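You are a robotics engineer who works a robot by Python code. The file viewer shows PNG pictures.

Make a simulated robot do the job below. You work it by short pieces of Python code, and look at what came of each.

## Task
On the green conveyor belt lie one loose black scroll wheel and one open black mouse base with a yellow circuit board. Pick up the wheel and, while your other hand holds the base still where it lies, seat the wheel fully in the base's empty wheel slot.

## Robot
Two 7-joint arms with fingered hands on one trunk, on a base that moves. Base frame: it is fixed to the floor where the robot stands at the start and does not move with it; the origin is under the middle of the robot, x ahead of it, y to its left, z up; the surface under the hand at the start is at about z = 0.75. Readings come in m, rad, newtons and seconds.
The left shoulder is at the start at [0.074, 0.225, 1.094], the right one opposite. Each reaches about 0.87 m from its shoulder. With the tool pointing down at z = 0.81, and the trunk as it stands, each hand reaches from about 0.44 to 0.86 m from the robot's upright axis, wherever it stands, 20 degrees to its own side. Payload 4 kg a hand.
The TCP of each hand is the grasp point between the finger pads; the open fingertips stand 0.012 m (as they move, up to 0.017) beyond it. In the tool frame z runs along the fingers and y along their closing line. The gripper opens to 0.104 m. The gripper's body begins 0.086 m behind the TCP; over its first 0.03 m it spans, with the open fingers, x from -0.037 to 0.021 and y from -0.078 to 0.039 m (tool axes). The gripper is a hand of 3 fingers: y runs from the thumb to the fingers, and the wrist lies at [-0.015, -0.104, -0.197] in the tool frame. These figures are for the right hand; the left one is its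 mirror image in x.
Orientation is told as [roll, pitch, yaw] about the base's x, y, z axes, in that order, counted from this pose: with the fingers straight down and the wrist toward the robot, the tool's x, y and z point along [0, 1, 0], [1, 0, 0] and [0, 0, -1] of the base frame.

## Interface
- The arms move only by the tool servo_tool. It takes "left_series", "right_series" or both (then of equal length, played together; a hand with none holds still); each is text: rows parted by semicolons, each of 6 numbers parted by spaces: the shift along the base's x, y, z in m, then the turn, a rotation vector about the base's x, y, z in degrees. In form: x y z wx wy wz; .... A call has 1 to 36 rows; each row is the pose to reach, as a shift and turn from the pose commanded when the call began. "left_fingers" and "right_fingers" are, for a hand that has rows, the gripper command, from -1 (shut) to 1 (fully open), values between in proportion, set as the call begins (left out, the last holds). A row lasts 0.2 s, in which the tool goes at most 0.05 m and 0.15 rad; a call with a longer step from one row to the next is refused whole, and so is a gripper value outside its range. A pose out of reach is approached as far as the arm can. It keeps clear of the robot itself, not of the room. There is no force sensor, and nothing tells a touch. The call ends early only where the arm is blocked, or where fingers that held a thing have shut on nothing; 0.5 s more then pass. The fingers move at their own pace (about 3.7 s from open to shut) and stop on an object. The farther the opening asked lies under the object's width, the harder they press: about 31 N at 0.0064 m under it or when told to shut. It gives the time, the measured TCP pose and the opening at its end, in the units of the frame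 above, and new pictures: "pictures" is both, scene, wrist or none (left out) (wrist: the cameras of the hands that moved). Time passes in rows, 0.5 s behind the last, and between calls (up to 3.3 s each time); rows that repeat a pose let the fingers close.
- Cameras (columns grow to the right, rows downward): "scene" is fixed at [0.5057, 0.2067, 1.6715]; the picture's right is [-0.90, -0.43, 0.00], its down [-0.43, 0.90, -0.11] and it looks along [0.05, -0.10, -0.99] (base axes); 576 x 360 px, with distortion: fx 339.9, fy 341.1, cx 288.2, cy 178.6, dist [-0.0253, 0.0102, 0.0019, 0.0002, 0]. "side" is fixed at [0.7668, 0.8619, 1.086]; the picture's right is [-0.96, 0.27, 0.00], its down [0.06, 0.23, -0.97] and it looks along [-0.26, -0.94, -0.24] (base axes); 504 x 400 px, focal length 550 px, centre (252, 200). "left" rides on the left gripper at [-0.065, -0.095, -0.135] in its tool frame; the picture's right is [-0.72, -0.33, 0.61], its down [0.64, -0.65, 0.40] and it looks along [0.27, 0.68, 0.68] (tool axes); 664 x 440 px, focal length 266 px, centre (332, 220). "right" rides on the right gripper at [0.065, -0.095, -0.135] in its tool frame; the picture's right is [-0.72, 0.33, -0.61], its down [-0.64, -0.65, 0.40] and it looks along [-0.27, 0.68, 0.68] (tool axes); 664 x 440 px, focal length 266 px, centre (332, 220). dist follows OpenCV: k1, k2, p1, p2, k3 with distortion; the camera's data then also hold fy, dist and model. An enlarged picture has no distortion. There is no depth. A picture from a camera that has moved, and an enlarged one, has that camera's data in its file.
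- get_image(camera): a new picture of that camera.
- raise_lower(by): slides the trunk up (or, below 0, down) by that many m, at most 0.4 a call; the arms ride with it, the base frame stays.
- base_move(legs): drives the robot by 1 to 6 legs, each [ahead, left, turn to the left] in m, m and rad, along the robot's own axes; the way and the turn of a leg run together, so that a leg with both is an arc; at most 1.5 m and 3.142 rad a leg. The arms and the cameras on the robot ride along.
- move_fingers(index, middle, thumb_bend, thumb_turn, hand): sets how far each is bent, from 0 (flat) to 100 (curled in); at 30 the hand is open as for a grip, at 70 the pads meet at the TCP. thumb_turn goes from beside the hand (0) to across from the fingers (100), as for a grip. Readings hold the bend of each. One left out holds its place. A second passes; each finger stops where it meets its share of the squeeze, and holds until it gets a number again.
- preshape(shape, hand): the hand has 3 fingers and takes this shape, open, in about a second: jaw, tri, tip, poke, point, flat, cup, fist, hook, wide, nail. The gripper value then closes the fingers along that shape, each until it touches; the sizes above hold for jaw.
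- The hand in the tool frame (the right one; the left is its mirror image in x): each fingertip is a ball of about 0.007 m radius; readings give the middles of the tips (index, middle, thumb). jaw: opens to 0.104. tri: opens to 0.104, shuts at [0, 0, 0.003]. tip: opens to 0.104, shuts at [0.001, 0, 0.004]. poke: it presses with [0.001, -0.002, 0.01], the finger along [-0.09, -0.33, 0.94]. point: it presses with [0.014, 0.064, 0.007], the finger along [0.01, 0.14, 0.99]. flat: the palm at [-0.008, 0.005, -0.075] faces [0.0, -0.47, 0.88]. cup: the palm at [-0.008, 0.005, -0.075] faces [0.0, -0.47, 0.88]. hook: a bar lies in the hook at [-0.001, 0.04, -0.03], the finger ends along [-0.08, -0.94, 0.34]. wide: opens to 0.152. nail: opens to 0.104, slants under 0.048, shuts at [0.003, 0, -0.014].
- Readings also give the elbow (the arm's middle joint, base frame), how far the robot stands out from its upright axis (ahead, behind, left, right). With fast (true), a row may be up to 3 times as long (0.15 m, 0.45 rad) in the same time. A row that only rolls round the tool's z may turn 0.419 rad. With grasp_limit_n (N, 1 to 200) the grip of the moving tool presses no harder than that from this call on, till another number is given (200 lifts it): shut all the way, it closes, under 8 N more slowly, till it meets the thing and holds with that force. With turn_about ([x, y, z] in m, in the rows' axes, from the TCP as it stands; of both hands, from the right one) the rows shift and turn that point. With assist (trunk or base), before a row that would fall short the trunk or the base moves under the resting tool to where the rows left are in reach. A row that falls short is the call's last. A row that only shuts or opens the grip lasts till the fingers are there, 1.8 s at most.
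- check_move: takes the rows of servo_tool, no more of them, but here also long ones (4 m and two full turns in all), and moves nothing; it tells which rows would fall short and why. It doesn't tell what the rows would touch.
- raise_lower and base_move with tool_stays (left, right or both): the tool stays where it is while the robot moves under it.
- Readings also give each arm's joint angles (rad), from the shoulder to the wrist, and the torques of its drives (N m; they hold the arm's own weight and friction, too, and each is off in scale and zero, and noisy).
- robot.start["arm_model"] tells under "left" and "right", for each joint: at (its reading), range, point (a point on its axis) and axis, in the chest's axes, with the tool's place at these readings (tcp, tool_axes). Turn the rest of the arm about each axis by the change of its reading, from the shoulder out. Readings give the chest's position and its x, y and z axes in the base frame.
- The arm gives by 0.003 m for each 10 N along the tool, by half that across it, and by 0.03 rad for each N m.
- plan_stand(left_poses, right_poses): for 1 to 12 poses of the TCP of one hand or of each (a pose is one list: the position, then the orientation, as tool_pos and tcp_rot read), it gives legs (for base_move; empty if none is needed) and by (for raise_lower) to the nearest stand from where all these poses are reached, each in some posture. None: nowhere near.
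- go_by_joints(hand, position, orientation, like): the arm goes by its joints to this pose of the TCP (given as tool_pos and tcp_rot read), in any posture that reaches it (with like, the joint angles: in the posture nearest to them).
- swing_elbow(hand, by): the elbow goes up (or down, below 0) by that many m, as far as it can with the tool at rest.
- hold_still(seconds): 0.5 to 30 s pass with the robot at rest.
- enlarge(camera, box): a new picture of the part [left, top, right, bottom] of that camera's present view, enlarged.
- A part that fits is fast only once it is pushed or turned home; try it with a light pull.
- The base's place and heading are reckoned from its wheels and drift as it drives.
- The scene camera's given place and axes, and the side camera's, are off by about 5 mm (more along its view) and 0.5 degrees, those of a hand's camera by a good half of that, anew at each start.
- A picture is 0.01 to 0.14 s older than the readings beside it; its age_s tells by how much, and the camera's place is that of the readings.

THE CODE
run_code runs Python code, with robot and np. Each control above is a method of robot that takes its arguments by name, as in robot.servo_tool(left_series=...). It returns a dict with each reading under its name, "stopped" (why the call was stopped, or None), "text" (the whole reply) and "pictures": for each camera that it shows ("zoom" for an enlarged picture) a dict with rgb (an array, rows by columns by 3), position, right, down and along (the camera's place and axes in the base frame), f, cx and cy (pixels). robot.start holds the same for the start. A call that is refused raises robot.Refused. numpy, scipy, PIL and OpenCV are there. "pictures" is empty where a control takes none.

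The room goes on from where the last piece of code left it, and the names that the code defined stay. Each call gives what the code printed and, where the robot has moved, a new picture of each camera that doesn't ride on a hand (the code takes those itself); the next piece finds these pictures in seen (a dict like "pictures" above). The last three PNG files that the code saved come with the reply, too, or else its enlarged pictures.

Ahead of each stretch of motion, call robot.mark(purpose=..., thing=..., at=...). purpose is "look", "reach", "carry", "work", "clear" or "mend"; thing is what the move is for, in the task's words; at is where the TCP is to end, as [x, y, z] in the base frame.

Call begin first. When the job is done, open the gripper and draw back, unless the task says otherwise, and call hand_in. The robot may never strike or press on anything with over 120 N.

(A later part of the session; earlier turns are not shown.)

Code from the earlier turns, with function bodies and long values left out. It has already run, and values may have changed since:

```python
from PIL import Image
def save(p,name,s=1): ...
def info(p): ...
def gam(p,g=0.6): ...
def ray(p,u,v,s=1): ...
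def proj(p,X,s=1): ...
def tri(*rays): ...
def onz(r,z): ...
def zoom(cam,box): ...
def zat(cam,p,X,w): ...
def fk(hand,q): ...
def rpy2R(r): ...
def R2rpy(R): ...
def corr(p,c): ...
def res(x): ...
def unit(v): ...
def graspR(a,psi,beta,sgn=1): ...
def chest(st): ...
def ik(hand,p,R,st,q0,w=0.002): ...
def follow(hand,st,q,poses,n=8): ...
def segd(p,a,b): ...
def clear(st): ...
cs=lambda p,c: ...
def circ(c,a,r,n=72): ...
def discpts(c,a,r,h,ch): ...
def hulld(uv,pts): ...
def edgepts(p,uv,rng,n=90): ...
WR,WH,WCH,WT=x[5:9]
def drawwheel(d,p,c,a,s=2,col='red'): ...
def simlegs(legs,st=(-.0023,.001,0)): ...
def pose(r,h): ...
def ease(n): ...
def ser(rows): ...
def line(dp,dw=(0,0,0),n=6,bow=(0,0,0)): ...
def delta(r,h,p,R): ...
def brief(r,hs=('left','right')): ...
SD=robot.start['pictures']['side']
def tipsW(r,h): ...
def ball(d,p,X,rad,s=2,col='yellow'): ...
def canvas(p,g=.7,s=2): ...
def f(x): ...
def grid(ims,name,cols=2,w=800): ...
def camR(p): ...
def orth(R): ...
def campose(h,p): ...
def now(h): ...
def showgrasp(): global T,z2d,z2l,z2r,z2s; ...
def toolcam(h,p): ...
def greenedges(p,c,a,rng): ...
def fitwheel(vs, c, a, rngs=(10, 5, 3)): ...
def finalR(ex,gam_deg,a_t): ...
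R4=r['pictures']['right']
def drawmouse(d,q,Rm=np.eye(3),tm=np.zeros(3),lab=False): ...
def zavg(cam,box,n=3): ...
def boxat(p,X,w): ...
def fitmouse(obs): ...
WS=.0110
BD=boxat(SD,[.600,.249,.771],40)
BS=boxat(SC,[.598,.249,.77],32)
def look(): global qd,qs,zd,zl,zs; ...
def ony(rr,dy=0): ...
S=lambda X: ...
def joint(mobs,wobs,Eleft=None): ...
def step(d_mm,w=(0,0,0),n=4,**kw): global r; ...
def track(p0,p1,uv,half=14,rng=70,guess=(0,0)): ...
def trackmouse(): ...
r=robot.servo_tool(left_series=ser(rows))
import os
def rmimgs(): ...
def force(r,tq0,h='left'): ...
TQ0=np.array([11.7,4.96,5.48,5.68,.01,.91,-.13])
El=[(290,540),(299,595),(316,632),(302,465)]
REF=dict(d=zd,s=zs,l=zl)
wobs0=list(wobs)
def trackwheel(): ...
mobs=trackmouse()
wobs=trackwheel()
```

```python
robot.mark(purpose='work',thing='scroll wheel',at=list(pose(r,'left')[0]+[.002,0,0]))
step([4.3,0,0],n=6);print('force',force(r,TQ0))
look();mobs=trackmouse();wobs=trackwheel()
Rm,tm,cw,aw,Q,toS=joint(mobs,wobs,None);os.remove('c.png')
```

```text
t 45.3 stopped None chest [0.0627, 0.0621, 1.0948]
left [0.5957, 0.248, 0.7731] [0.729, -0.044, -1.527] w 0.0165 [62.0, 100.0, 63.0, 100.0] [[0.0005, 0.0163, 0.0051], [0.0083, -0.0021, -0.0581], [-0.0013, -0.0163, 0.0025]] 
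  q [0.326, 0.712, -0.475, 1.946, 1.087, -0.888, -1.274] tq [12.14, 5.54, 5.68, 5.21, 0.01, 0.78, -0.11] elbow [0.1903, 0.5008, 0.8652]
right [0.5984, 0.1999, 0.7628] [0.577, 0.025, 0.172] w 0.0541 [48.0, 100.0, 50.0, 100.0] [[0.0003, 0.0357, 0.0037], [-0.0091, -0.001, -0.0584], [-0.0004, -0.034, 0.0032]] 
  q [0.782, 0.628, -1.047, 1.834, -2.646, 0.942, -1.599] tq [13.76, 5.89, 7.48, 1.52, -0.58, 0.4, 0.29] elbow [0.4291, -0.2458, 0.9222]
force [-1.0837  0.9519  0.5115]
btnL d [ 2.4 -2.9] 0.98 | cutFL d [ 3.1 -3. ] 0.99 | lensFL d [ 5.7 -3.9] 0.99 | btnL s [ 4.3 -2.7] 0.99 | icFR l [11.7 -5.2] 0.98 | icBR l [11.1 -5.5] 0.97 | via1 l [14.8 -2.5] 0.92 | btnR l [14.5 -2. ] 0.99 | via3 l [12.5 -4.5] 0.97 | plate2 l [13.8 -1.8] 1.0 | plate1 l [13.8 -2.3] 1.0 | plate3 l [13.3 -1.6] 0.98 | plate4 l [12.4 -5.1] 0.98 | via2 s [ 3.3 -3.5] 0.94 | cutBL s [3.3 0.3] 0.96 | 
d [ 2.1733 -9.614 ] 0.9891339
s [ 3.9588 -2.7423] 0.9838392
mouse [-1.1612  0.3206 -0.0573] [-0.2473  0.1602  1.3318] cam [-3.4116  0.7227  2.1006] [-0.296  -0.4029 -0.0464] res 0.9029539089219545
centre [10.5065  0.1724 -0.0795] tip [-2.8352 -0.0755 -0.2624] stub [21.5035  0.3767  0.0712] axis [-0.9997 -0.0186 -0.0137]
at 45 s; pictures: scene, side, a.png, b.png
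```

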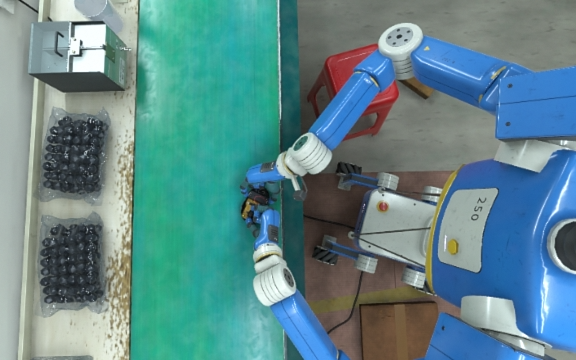

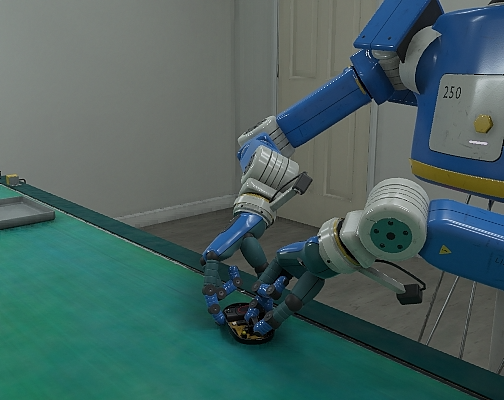

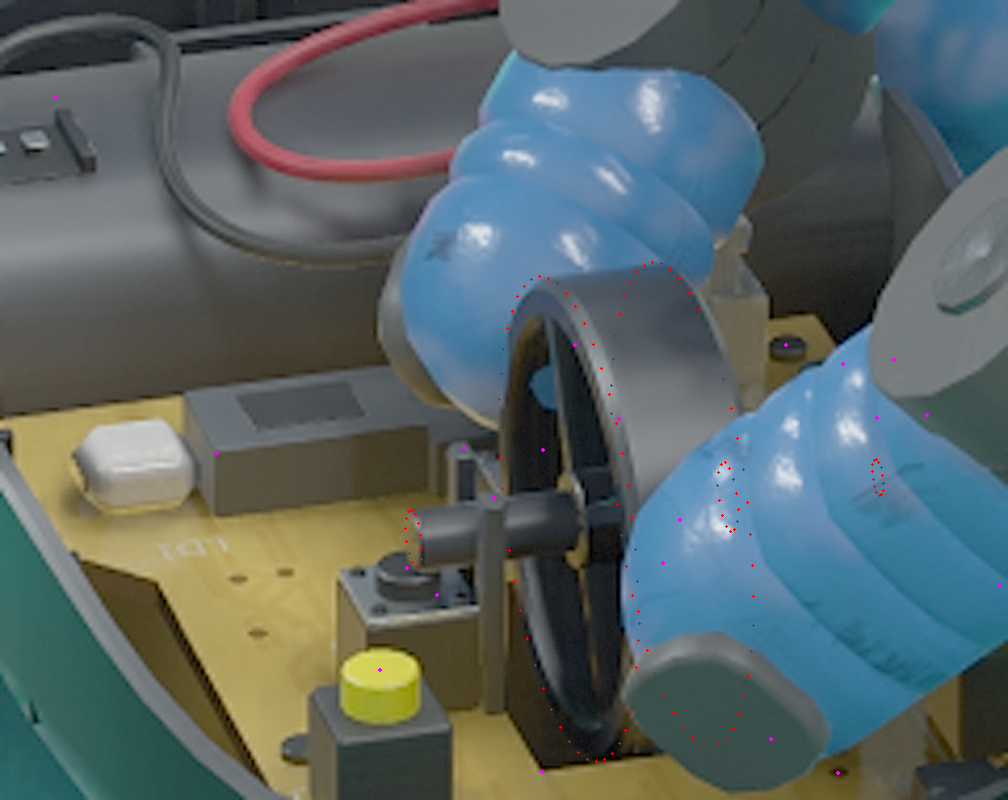

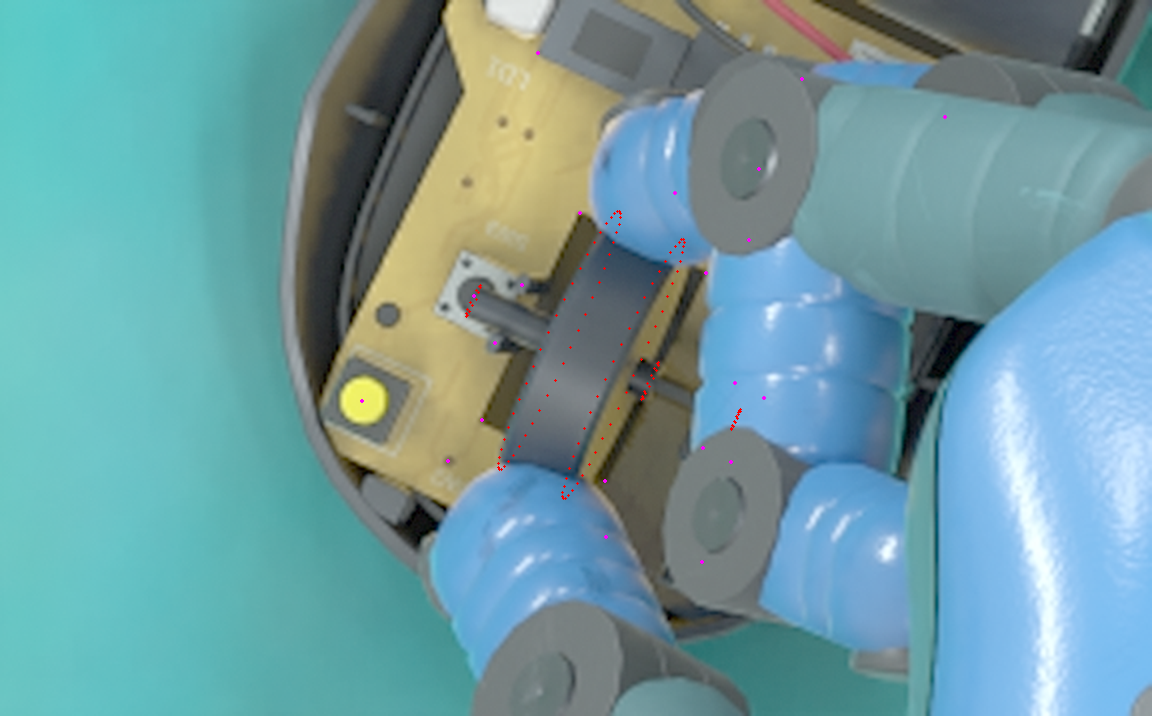

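```python
step([1.5,0,-.15],n=3);print('force',force(r,TQ0))
look();mobs=trackmouse();wobs=trackwheel()
Rm,tm,cw,aw,Q,toS=joint(mobs,wobs,None);os.remove('c.png');os.remove('b.png')
```

```text
t 46.6 stopped None chest [0.0625, 0.062, 1.0949]
left [0.5981, 0.2492, 0.7717] [0.729, -0.044, -1.527] w 0.0164 [62.0, 100.0, 63.0, 100.0] [[0.0005, 0.0163, 0.0051], [0.0083, -0.0021, -0.0581], [-0.0013, -0.0163, 0.0025]] 
  q [0.332, 0.712, -0.476, 1.936, 1.093, -0.885, -1.281] tq [11.6, 6.5, 5.83, 4.03, -0.23, 0.62, -0.13] elbow [0.1932, 0.5053, 0.8641]
right [0.5983, 0.2, 0.7629] [0.578, 0.026, 0.171] w 0.0541 [48.0, 100.0, 50.0, 100.0] [[0.0003, 0.0357, 0.0037], [-0.0091, -0.001, -0.0584], [0.0002, -0.0329, 0.003]] 
  q [0.782, 0.627, -1.047, 1.834, -2.648, 0.944, -1.597] tq [13.61, 5.33, 6.91, 1.63, -0.42, 0.32, 0.28] elbow [0.4291, -0.2458, 0.9222]
force [-0.6768  2.235  -0.5435]
btnL d [-12.7   1.8] 0.97 | cutFL d [-9.   1.4] 0.98 | lensFL d [ 0.9 -2.1] 0.98 | btnL s [-5.6 -4.4] 0.99 | icFR l [  8.7 -25.4] 0.98 | icBR l [  7.8 -27.7] 0.99 | via1 l [ 12.6 -15.5] 0.9 | btnR l [ 10.8 -14.6] 0.98 | via3 l [  9.8 -23.9] 0.97 | plate2 l [  9.6 -16.1] 0.98 | plate1 l [  9.  -15.3] 0.93 | plate3 l [  8.6 -19.7] 0.98 | plate4 l [  8.6 -20.4] 0.99 | via2 s [ 41.1 -14.2] 0.64 | cutBL s [-7.9  9.4] 0.82 | 
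d [-34.433   12.4025] 0.9699961
s [-18.2698  -8.9143] 0.82813334
mouse [-0.5323  0.7847  0.0091] [-0.3346  0.3594  0.5144] cam [-4.4349  0.6468  1.0145] [-0.2993 -0.4779 -0.0169] res 0.8515667021798073
centre [11.8667  0.1086 -0.8805] tip [-1.4692 -0.3294 -1.116 ] stub [22.8591  0.4696 -0.6864] axis [-0.9993 -0.0328 -0.0176]
at 47 s; pictures: scene, side, a.png
```

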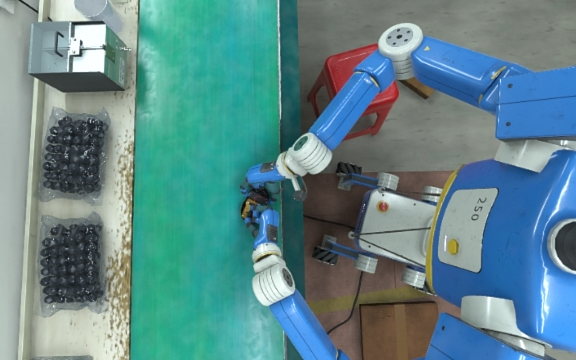

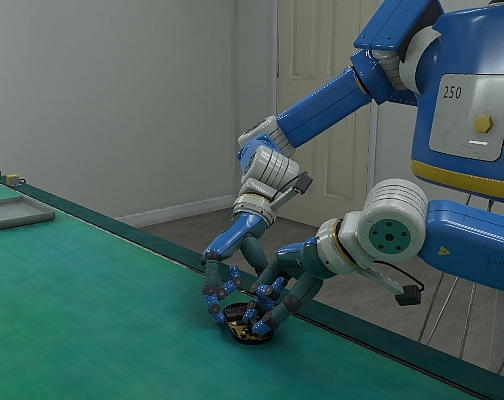

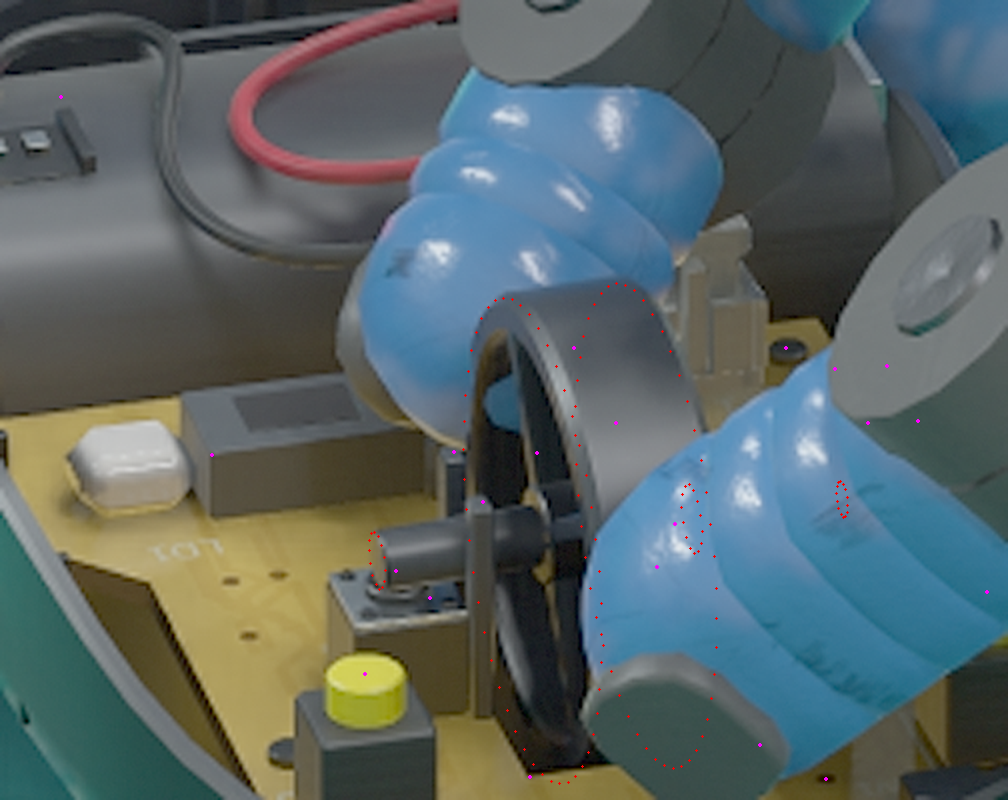

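```python
BD2=boxat(SD,[.605,.249,.768],16)
zc=zavg('side',BD2,6);print(info(zc))
def crop(p,X,cn,half=70,s=7,g=.45):
    u,v=proj(cs(p,cn),X)[0];im=Image.fromarray(gam(p,g)).crop((int(u-half),int(v-half),int(u+half),int(v+half)));return im.resize((im.width*s,im.height*s),Image.BICUBIC)
grid([crop(REF['d'],[.606,.249,.767],'side',60),crop(zd,[.606,.249,.767],'side',60)],'a.png')
canvas(zs,.5)[0].save('b.png');canvas(zl,.5)[0].save('c.png')
```

```text
{'position': array([0.7668, 0.8619, 1.086 ]), 'right': array([-0.9633,  0.2683,  0.    ]), 'down': array([ 0.0645,  0.2314, -0.9707]), 'along': array([-0.2604, -0.9351, -0.2403]), 'f': 8791.9, 'cx': 364.0, 'cy': -1792.0, 'age_s': 0.028}
at 47 s; pictures: a.png, b.png, c.png
```

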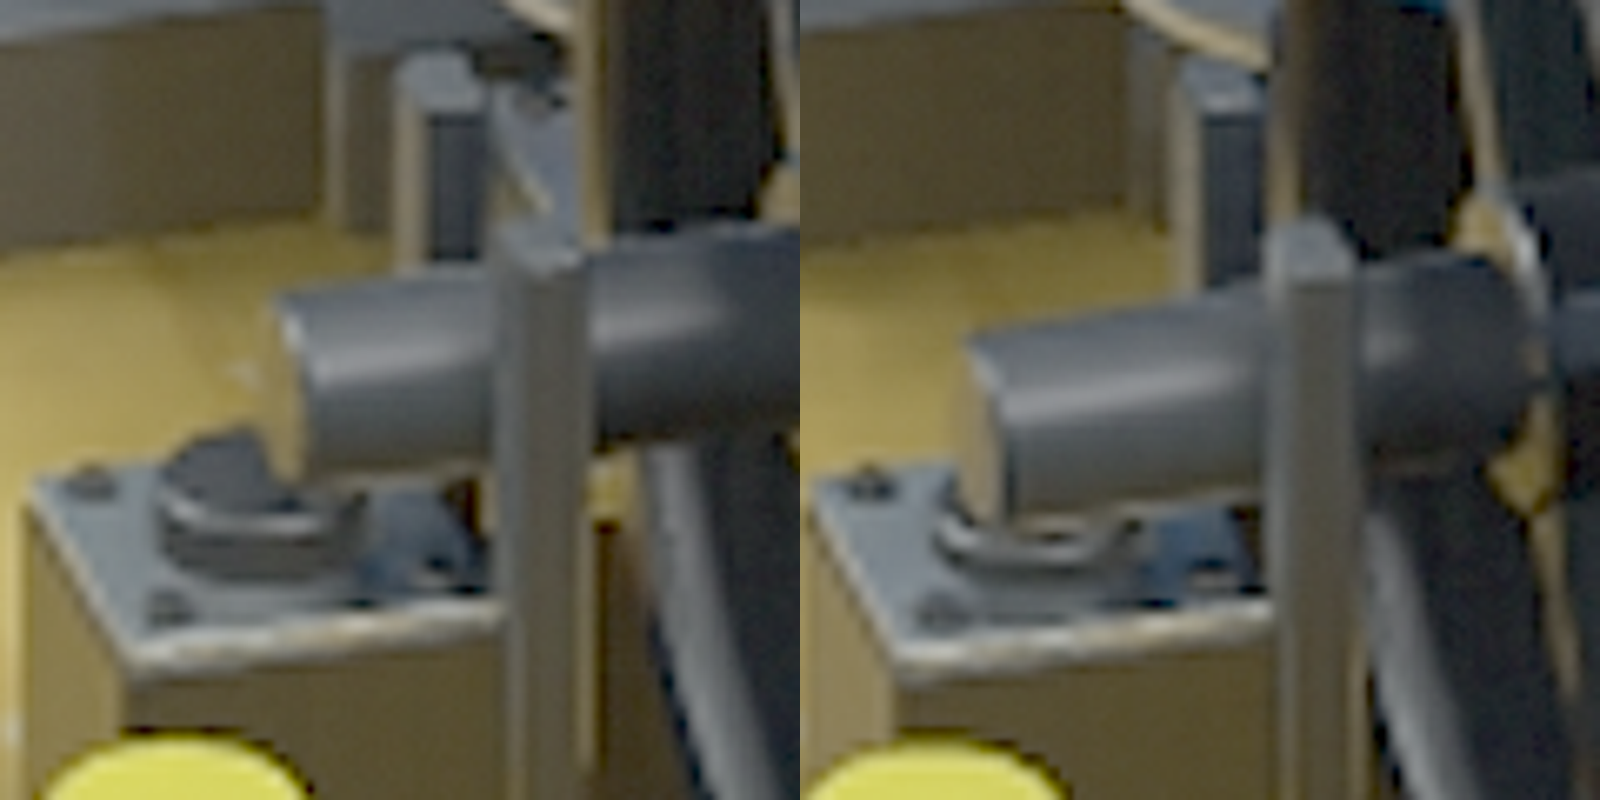

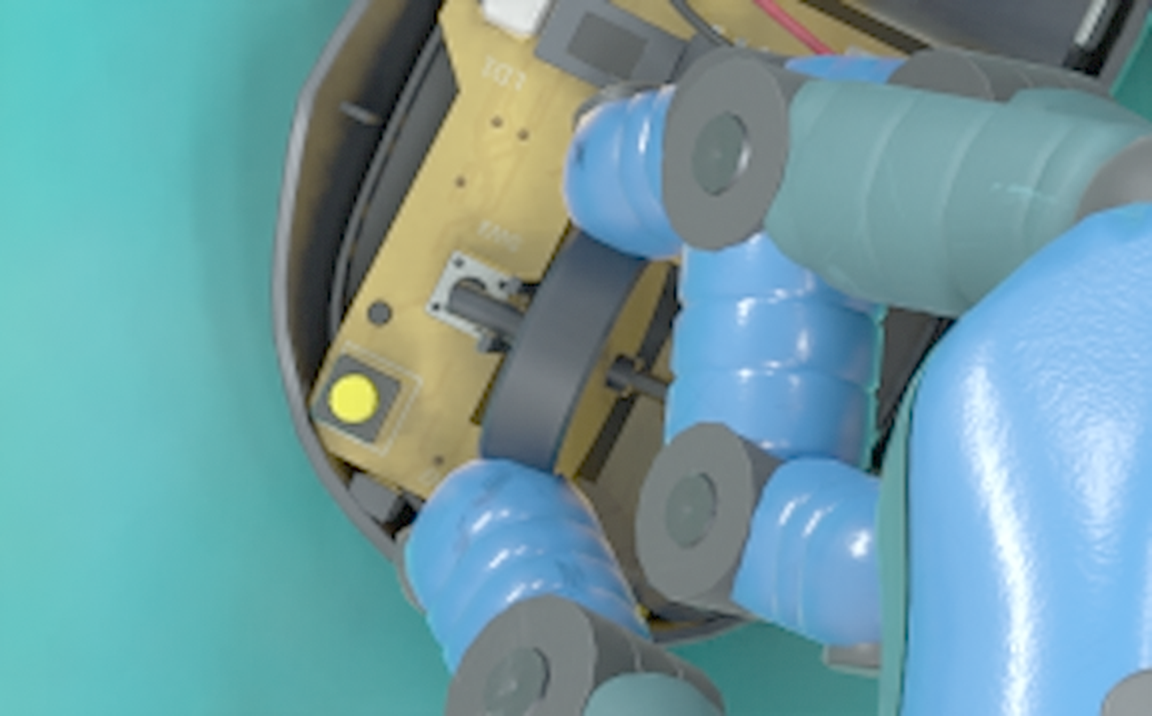

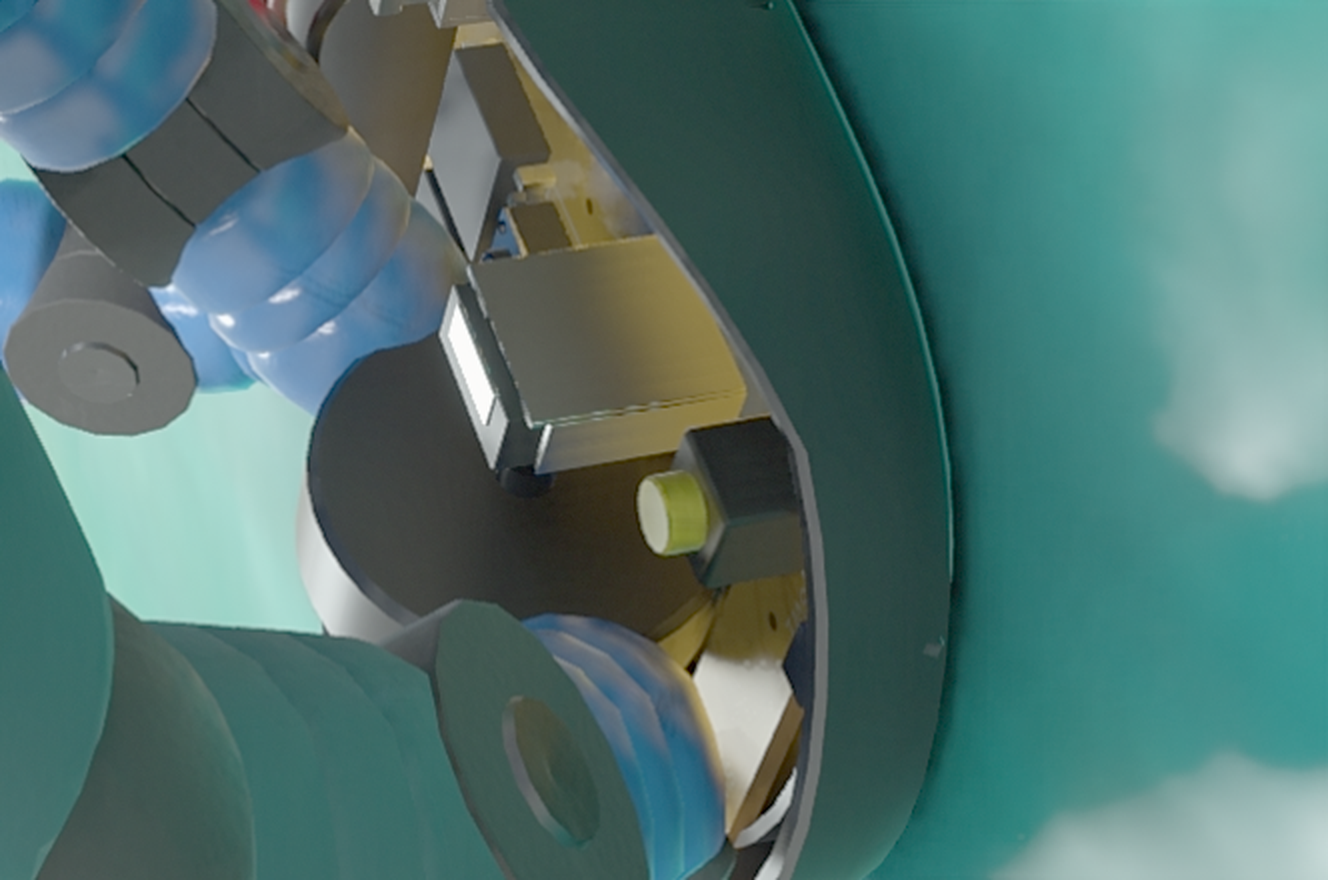

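```python
mobs=[m for m in mobs if m[0] not in('via2','cutBL')]+[('via2','s',(438,460))]
wobs=[(-WS,'d',(380,559)),(None,'d',(520,538)),(-WS,'s',(455,298)),(None,'s',(518,326)),(None,'s',(665,391)),(WH,'l',(527,472))]
Rm,tm,cw,aw,Q,toS=joint(mobs,wobs,[(296,535),(304,590),(324,630),(305,460)])
REF=dict(d=zd,s=zs,l=zl);mobs0=list(mobs);wobs0=list(wobs)
robot.mark(purpose='work',thing='scroll wheel',at=list(pose(r,'left')[0]+[-.003,0,0.0004]))
step([-2.6,-.15,.45],n=4);print('force',force(r,TQ0))
look();mobs=trackmouse();wobs=trackwheel()
Rm,tm,cw,aw,Q,toS=joint(mobs,wobs,None)
```

```text
mouse [-0.5342  0.8006 -0.0216] [-0.3414  0.2785  0.5052] cam [-3.79    0.2223  0.6663] [-0.3659 -0.3276 -0.116 ] res 0.7628080794388971
centre [11.5727  0.1376 -0.5305] tip [-1.7605 -0.4178 -0.4262] stub [22.5628  0.5953 -0.6164] axis [-0.9991 -0.0416  0.0078]
t 47.5 stopped None chest [0.0628, 0.0619, 1.0948]
left [0.597, 0.25, 0.7725] [0.729, -0.044, -1.527] w 0.0172 [62.0, 100.0, 62.0, 100.0] [[0.0005, 0.0163, 0.0051], [0.0083, -0.0021, -0.0581], [-0.0003, -0.0168, 0.002]] 
  q [0.326, 0.714, -0.476, 1.944, 1.089, -0.885, -1.278] tq [10.75, 7.13, 6.04, 5.34, -0.11, 0.6, -0.07] elbow [0.1909, 0.5033, 0.8631]
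right [0.5983, 0.2, 0.7629] [0.578, 0.026, 0.171] w 0.0541 [48.0, 100.0, 50.0, 100.0] [[0.0003, 0.0357, 0.0037], [-0.0091, -0.001, -0.0584], [0.0002, -0.0329, 0.003]] 
  q [0.782, 0.627, -1.045, 1.834, -2.649, 0.944, -1.597] tq [13.23, 6.43, 7.0, 1.85, -0.56, 0.34, 0.22] elbow [0.4291, -0.2458, 0.9222]
force [-3.1966  3.3659  1.8441]
btnL d [ 3.6 -0. ] 1.0 | cutFL d [ 3.  -0.1] 0.98 | lensFL d [ 1.9 -0.2] 0.98 | btnL s [1.3 1.4] 0.99 | icFR l [-5.3 17.9] 0.99 | icBR l [-4.7 18.6] 0.97 | via1 l [-6.2 16.1] 0.77 | btnR l [-5.5 17.9] 0.99 | via3 l [-5.6 17.6] 0.96 | plate2 l [-4.6 18.8] 0.98 | plate1 l [-4.1 16.9] 0.94 | plate3 l [-4.5 19.6] 0.98 | plate4 l [-4.4 19.8] 0.99 | via2 s [13.4  5.9] 0.89 | 
d [ 25.9392 -12.0241] 0.9721421
s [11.6428  7.2136] 0.85827684
mouse [-0.6956  0.7411  0.0083] [-0.4282  0.4455  0.7139] cam [-3.7737  0.1693  1.0031] [-0.2513 -0.3191  0.1404] res 1.5040135471652594
centre [10.5396  0.29   -0.093 ] tip [-2.7964 -0.2042 -0.1002] stub [21.5321  0.6973 -0.087 ] axis [-0.9993 -0.037  -0.0005]
at 48 s; pictures: scene, side, a.png, b.png, c.png
```

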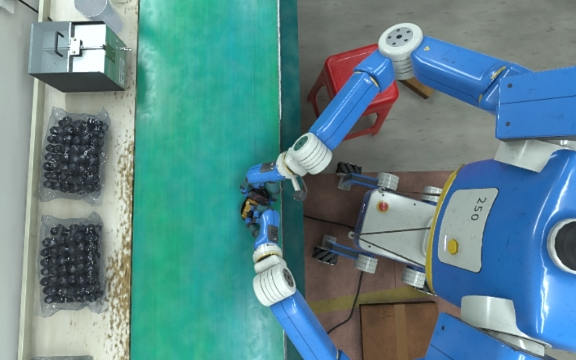

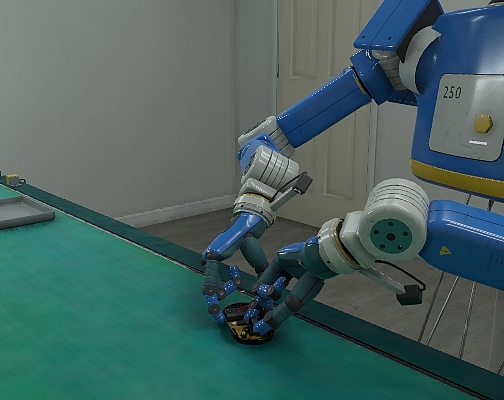

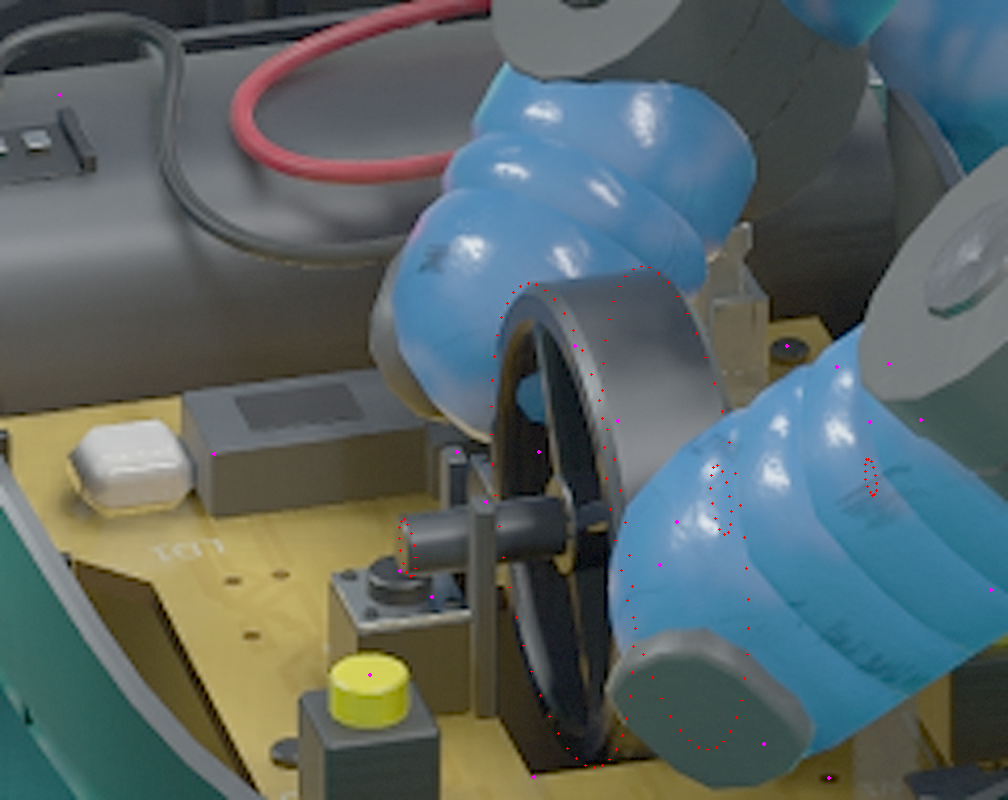

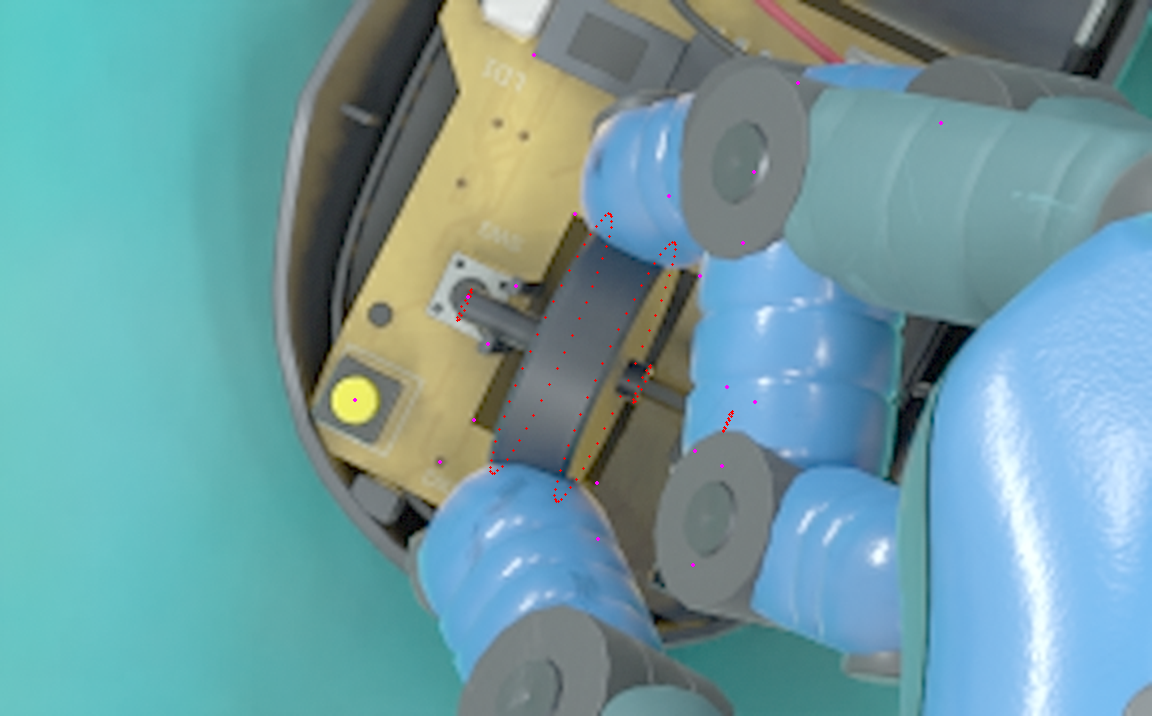

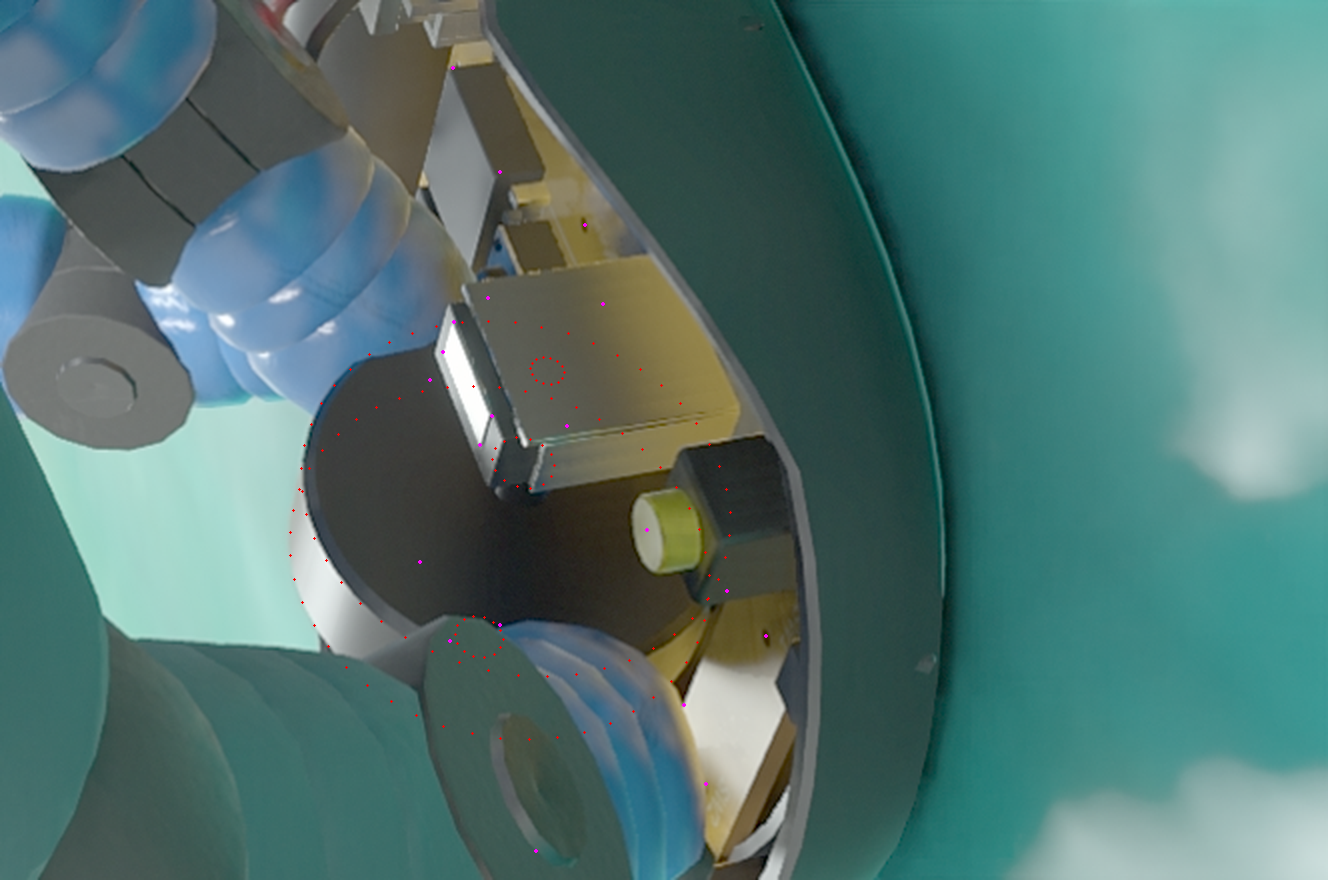

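```python
mobs=[m for m in mobs if m[0] not in('via2','cutBL')]+[('via2','s',(440,461))]
wobs=[(-WS,'d',(404,546)),(None,'d',(545,528)),(-WS,'s',(468,304)),(None,'s',(530,332)),(None,'s',(683,401))]
REF=dict(d=zd,s=zs,l=zl);mobs0=list(mobs);wobs0=list(wobs)
step([-2.0,-.3,0],n=4);print('force',force(r,TQ0))
look();mobs=trackmouse();wobs=trackwheel()
Rm,tm,cw,aw,Q,toS=joint(mobs,wobs,None);os.remove('c.png');os.remove('b.png')
```

```text
t 48.4 stopped None chest [0.063, 0.0618, 1.0948]
left [0.5954, 0.2495, 0.7722] [0.729, -0.044, -1.527] w 0.0172 [62.0, 100.0, 62.0, 100.0] [[0.0005, 0.0163, 0.0051], [0.0083, -0.0021, -0.0581], [-0.0003, -0.0168, 0.002]] 
  q [0.323, 0.716, -0.475, 1.95, 1.087, -0.883, -1.276] tq [10.41, 7.02, 5.67, 5.11, -0.08, 0.42, -0.07] elbow [0.1894, 0.5056, 0.8662]
right [0.5985, 0.1995, 0.7624] [0.578, 0.027, 0.169] w 0.0544 [48.0, 100.0, 50.0, 100.0] [[0.0012, 0.0362, 0.0035], [-0.0091, -0.001, -0.0584], [-0.0005, -0.0327, 0.0033]] 
  q [0.782, 0.627, -1.045, 1.836, -2.649, 0.946, -1.595] tq [14.04, 5.35, 7.16, 1.88, -0.34, 0.09, 0.15] elbow [0.4291, -0.2458, 0.9222]
force [-3.4456  3.2164  0.9331]
btnL d [22.4 -3.8] 0.97 | cutFL d [18.6 -4.1] 0.99 | lensFL d [7.5 1.3] 0.98 | btnL s [10.7  6.1] 0.98 | icFR l [-2.7  8.2] 0.98 | icBR l [-1.8  9.7] 0.98 | btnR l [-4.7 -4.3] 0.98 | via3 l [-3.8  6.4] 0.96 | plate2 l [-4.3 -2.2] 0.99 | plate1 l [-4.4 -2.4] 0.99 | plate3 l [-3.8 -0.2] 0.99 | plate4 l [-3.8 -0. ] 0.99 | via2 s [12.6  5.5] 0.95 | 
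d [21.6402 -4.3795] 0.98294395
s [13.0779  3.5956] 0.96049047
mouse [-1.5005  0.5041 -0.0138] [-0.1476  0.1969  1.901 ] cam [-3.9386 -0.0828  1.1845] [-0.3238 -0.2249  0.0673] res 0.7663631042383269
centre [10.2369  0.264  -0.3195] tip [-3.1063  0.1513 -0.5253] stub [21.2352  0.357  -0.1498] axis [-0.9998 -0.0085 -0.0154]
at 48 s; pictures: scene, side, a.png
```

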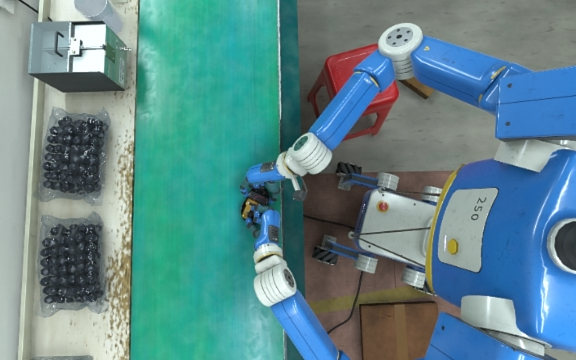

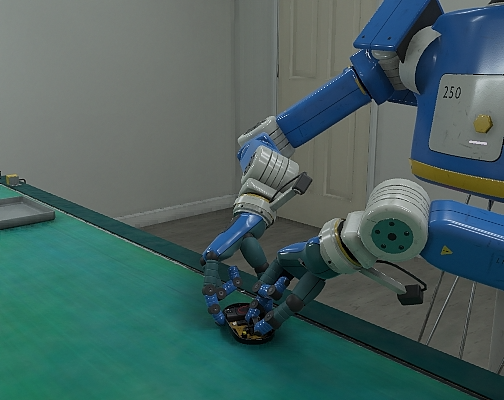

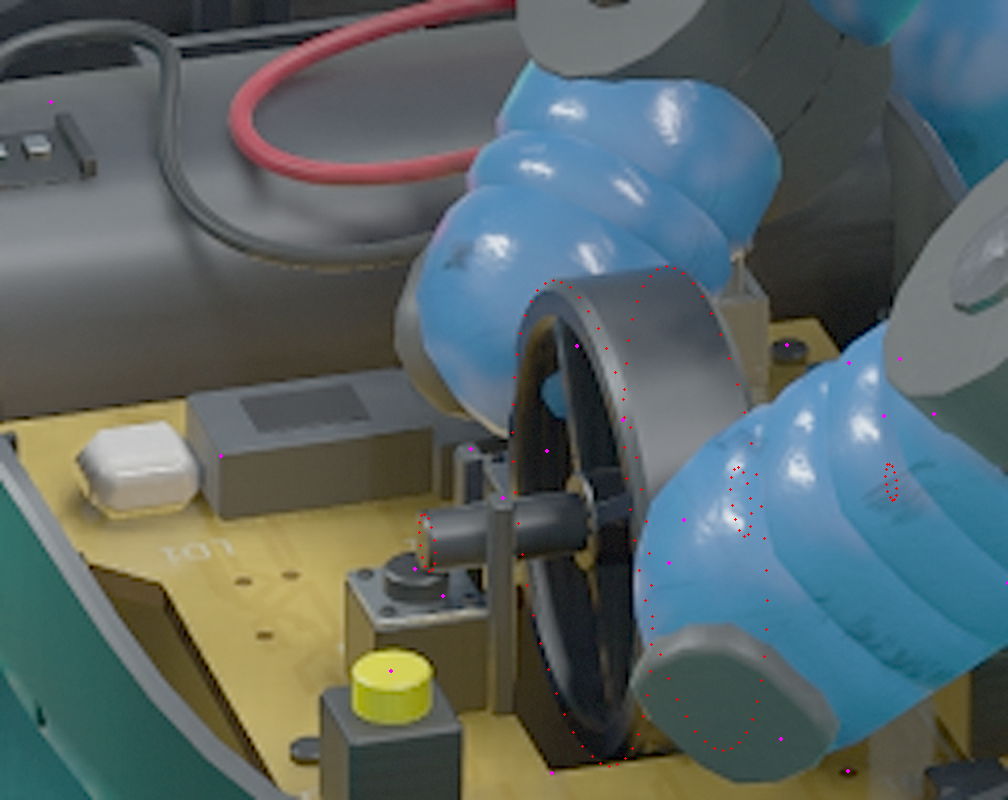

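```python
robot.mark(purpose='clear',thing='scroll wheel',at=list(pose(r,'left')[0]+[.001,0,0]))
step([1.0,0,.2],n=3,left_fingers=-0.42)
look()
```

```text
t 50.2 stopped None chest [0.0631, 0.0619, 1.0948]
left [0.5954, 0.2482, 0.7715] [0.729, -0.04, -1.528] w 0.0335 [58.0, 94.0, 57.0, 100.0] [[-0.0001, 0.0228, 0.0042], [0.0095, -0.003, -0.0475], [0.0005, -0.023, 0.0036]] 
  q [0.325, 0.714, -0.476, 1.948, 1.086, -0.885, -1.272] tq [12.19, 5.49, 5.79, 5.8, 0.05, 0.86, -0.11] elbow [0.1934, 0.5024, 0.8657]
right [0.5986, 0.1995, 0.7625] [0.577, 0.028, 0.168] w 0.0544 [48.0, 100.0, 50.0, 100.0] [[0.0012, 0.0362, 0.0035], [-0.0091, -0.001, -0.0584], [-0.0005, -0.0327, 0.0033]] 
  q [0.782, 0.627, -1.045, 1.836, -2.648, 0.946, -1.595] tq [14.62, 4.84, 8.27, 2.03, -0.56, -0.19, 0.22] elbow [0.4291, -0.2458, 0.9222]
at 50 s; pictures: scene, side, a.png, b.png, c.png
```

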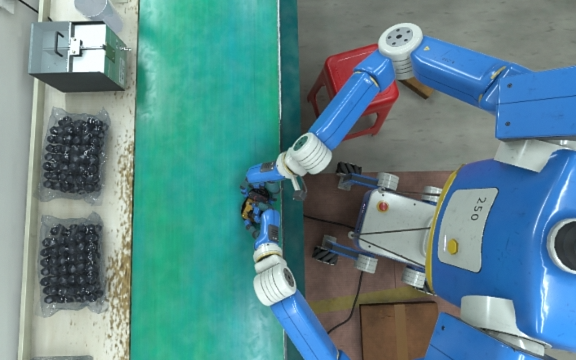

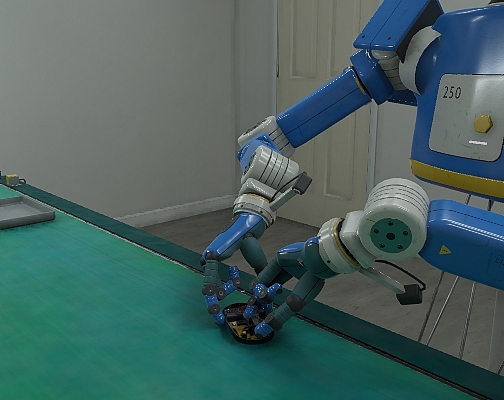

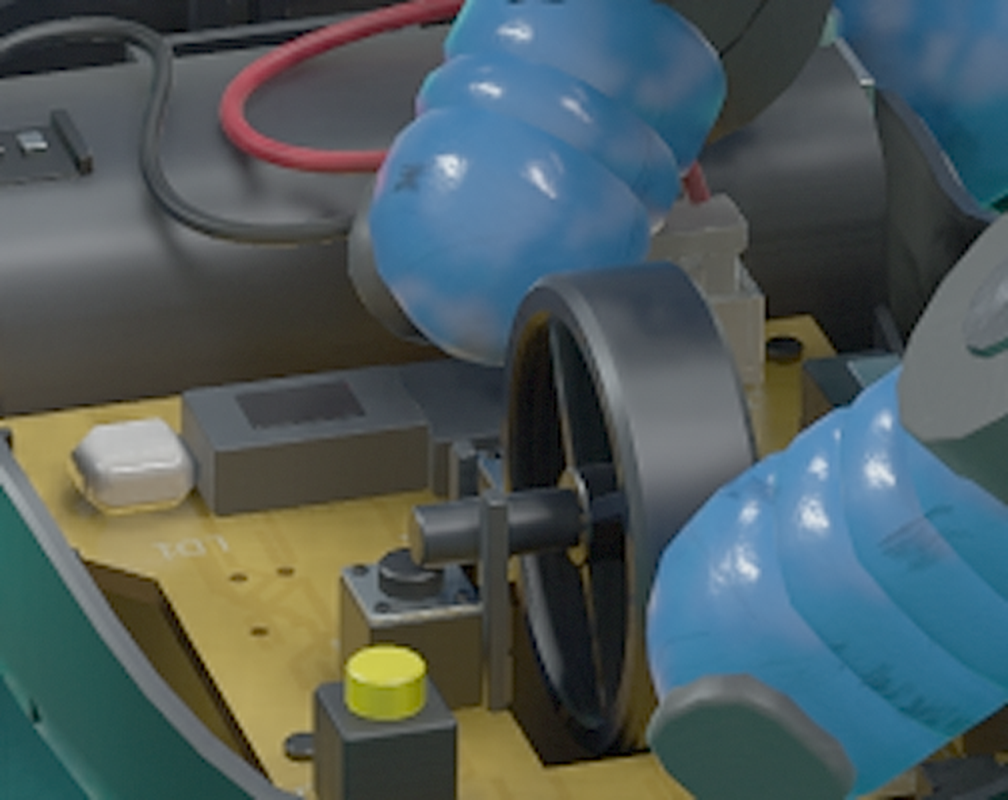

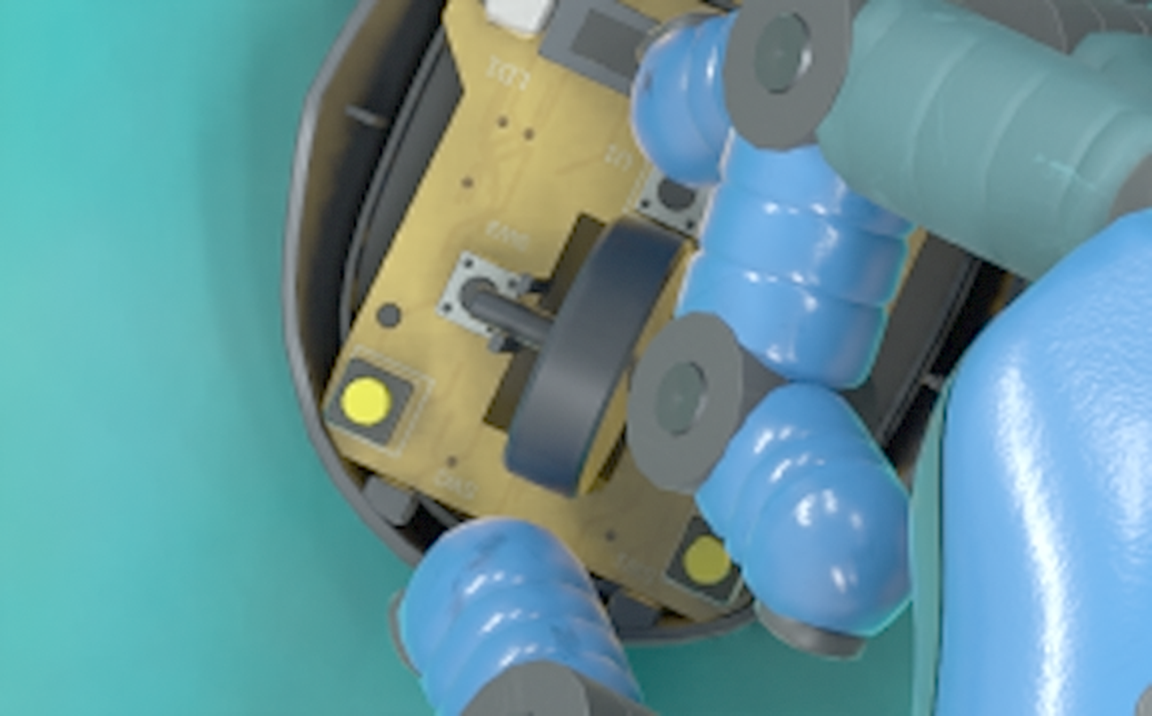

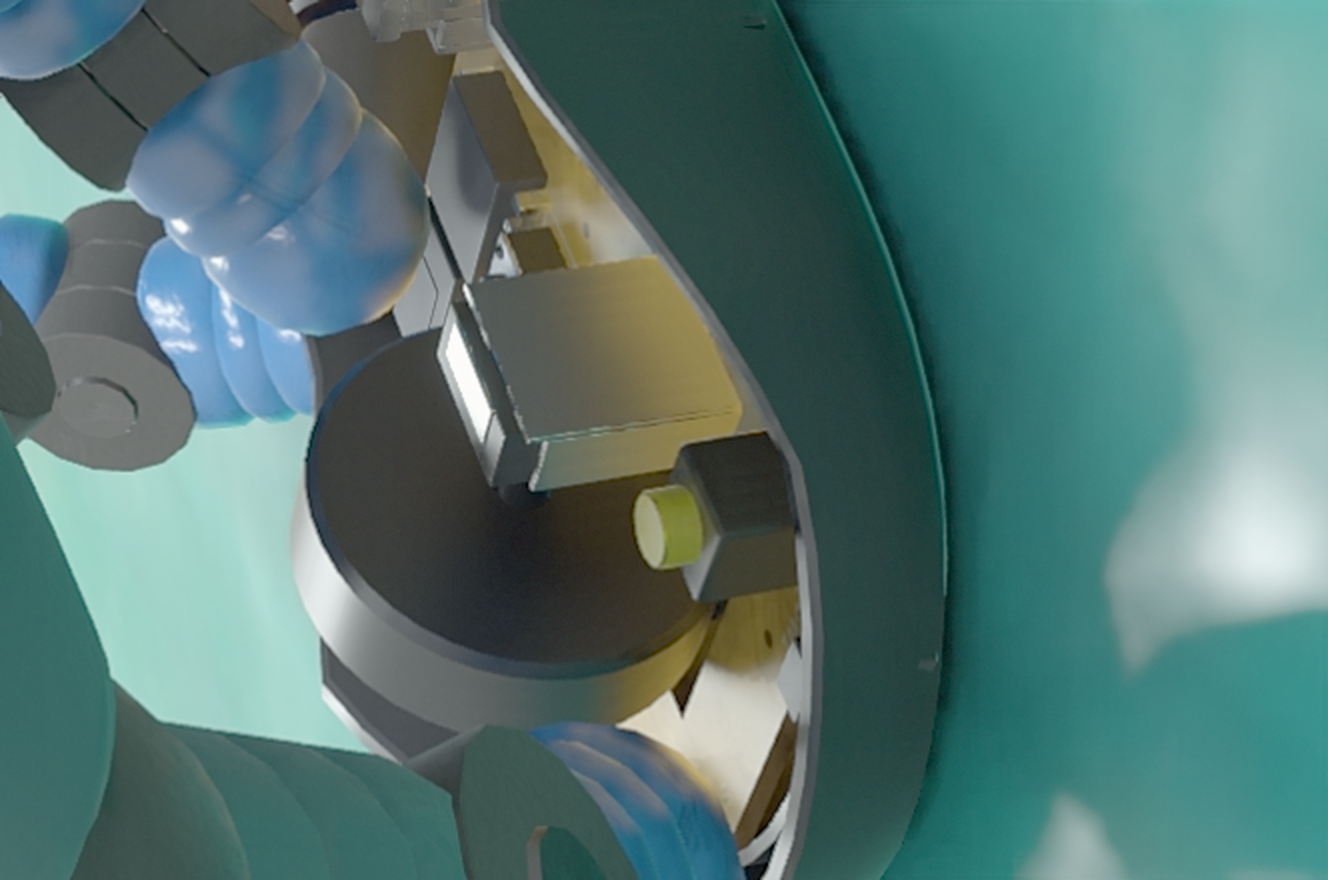

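```python
robot.mark(purpose='clear',thing='scroll wheel',at=list(pose(r,'left')[0]+[-.05,.08,.13]))
rows=[np.r_[-.05*t**2,.08*t**2.5,.13*t,0,0,0] for t in ease(10)]
r=robot.servo_tool(left_series=ser(rows));brief(r)
zd=zavg('side',BD);zs=zavg('scene',BS);qd,qs=cs(zd,'side'),cs(zs,'scene');zr=zat('right',R4,[.595,.247,.768],120)
canvas(zd,.55)[0].save('a.png');canvas(zs,.55)[0].save('b.png');canvas(zr,.6)[0].save('c.png')
```

```text
t 53.0 stopped None chest [0.0629, 0.0623, 1.0944]
left [0.5473, 0.3282, 0.9027] [0.73, -0.042, -1.529] w 0.0335 [58.0, 93.0, 57.0, 100.0] [[-0.0001, 0.0228, 0.0042], [0.0092, -0.0038, -0.0473], [0.0005, -0.023, 0.0036]] 
  q [0.267, 0.976, -0.124, 2.18, 1.417, -1.08, -1.218] tq [11.04, 8.98, 6.23, 3.37, 0.04, 0.88, -0.07] elbow [0.1534, 0.5646, 0.9264]
right [0.5986, 0.1998, 0.7626] [0.578, 0.026, 0.169] w 0.0544 [48.0, 100.0, 50.0, 100.0] [[0.0012, 0.0362, 0.0035], [-0.0091, -0.001, -0.0584], [-0.0005, -0.0327, 0.0033]] 
  q [0.782, 0.628, -1.045, 1.836, -2.648, 0.946, -1.595] tq [14.21, 4.25, 7.46, 1.76, -0.49, -0.1, 0.19] elbow [0.4291, -0.2458, 0.9222]
at 53 s; pictures: scene, side, a.png, b.png, c.png
```

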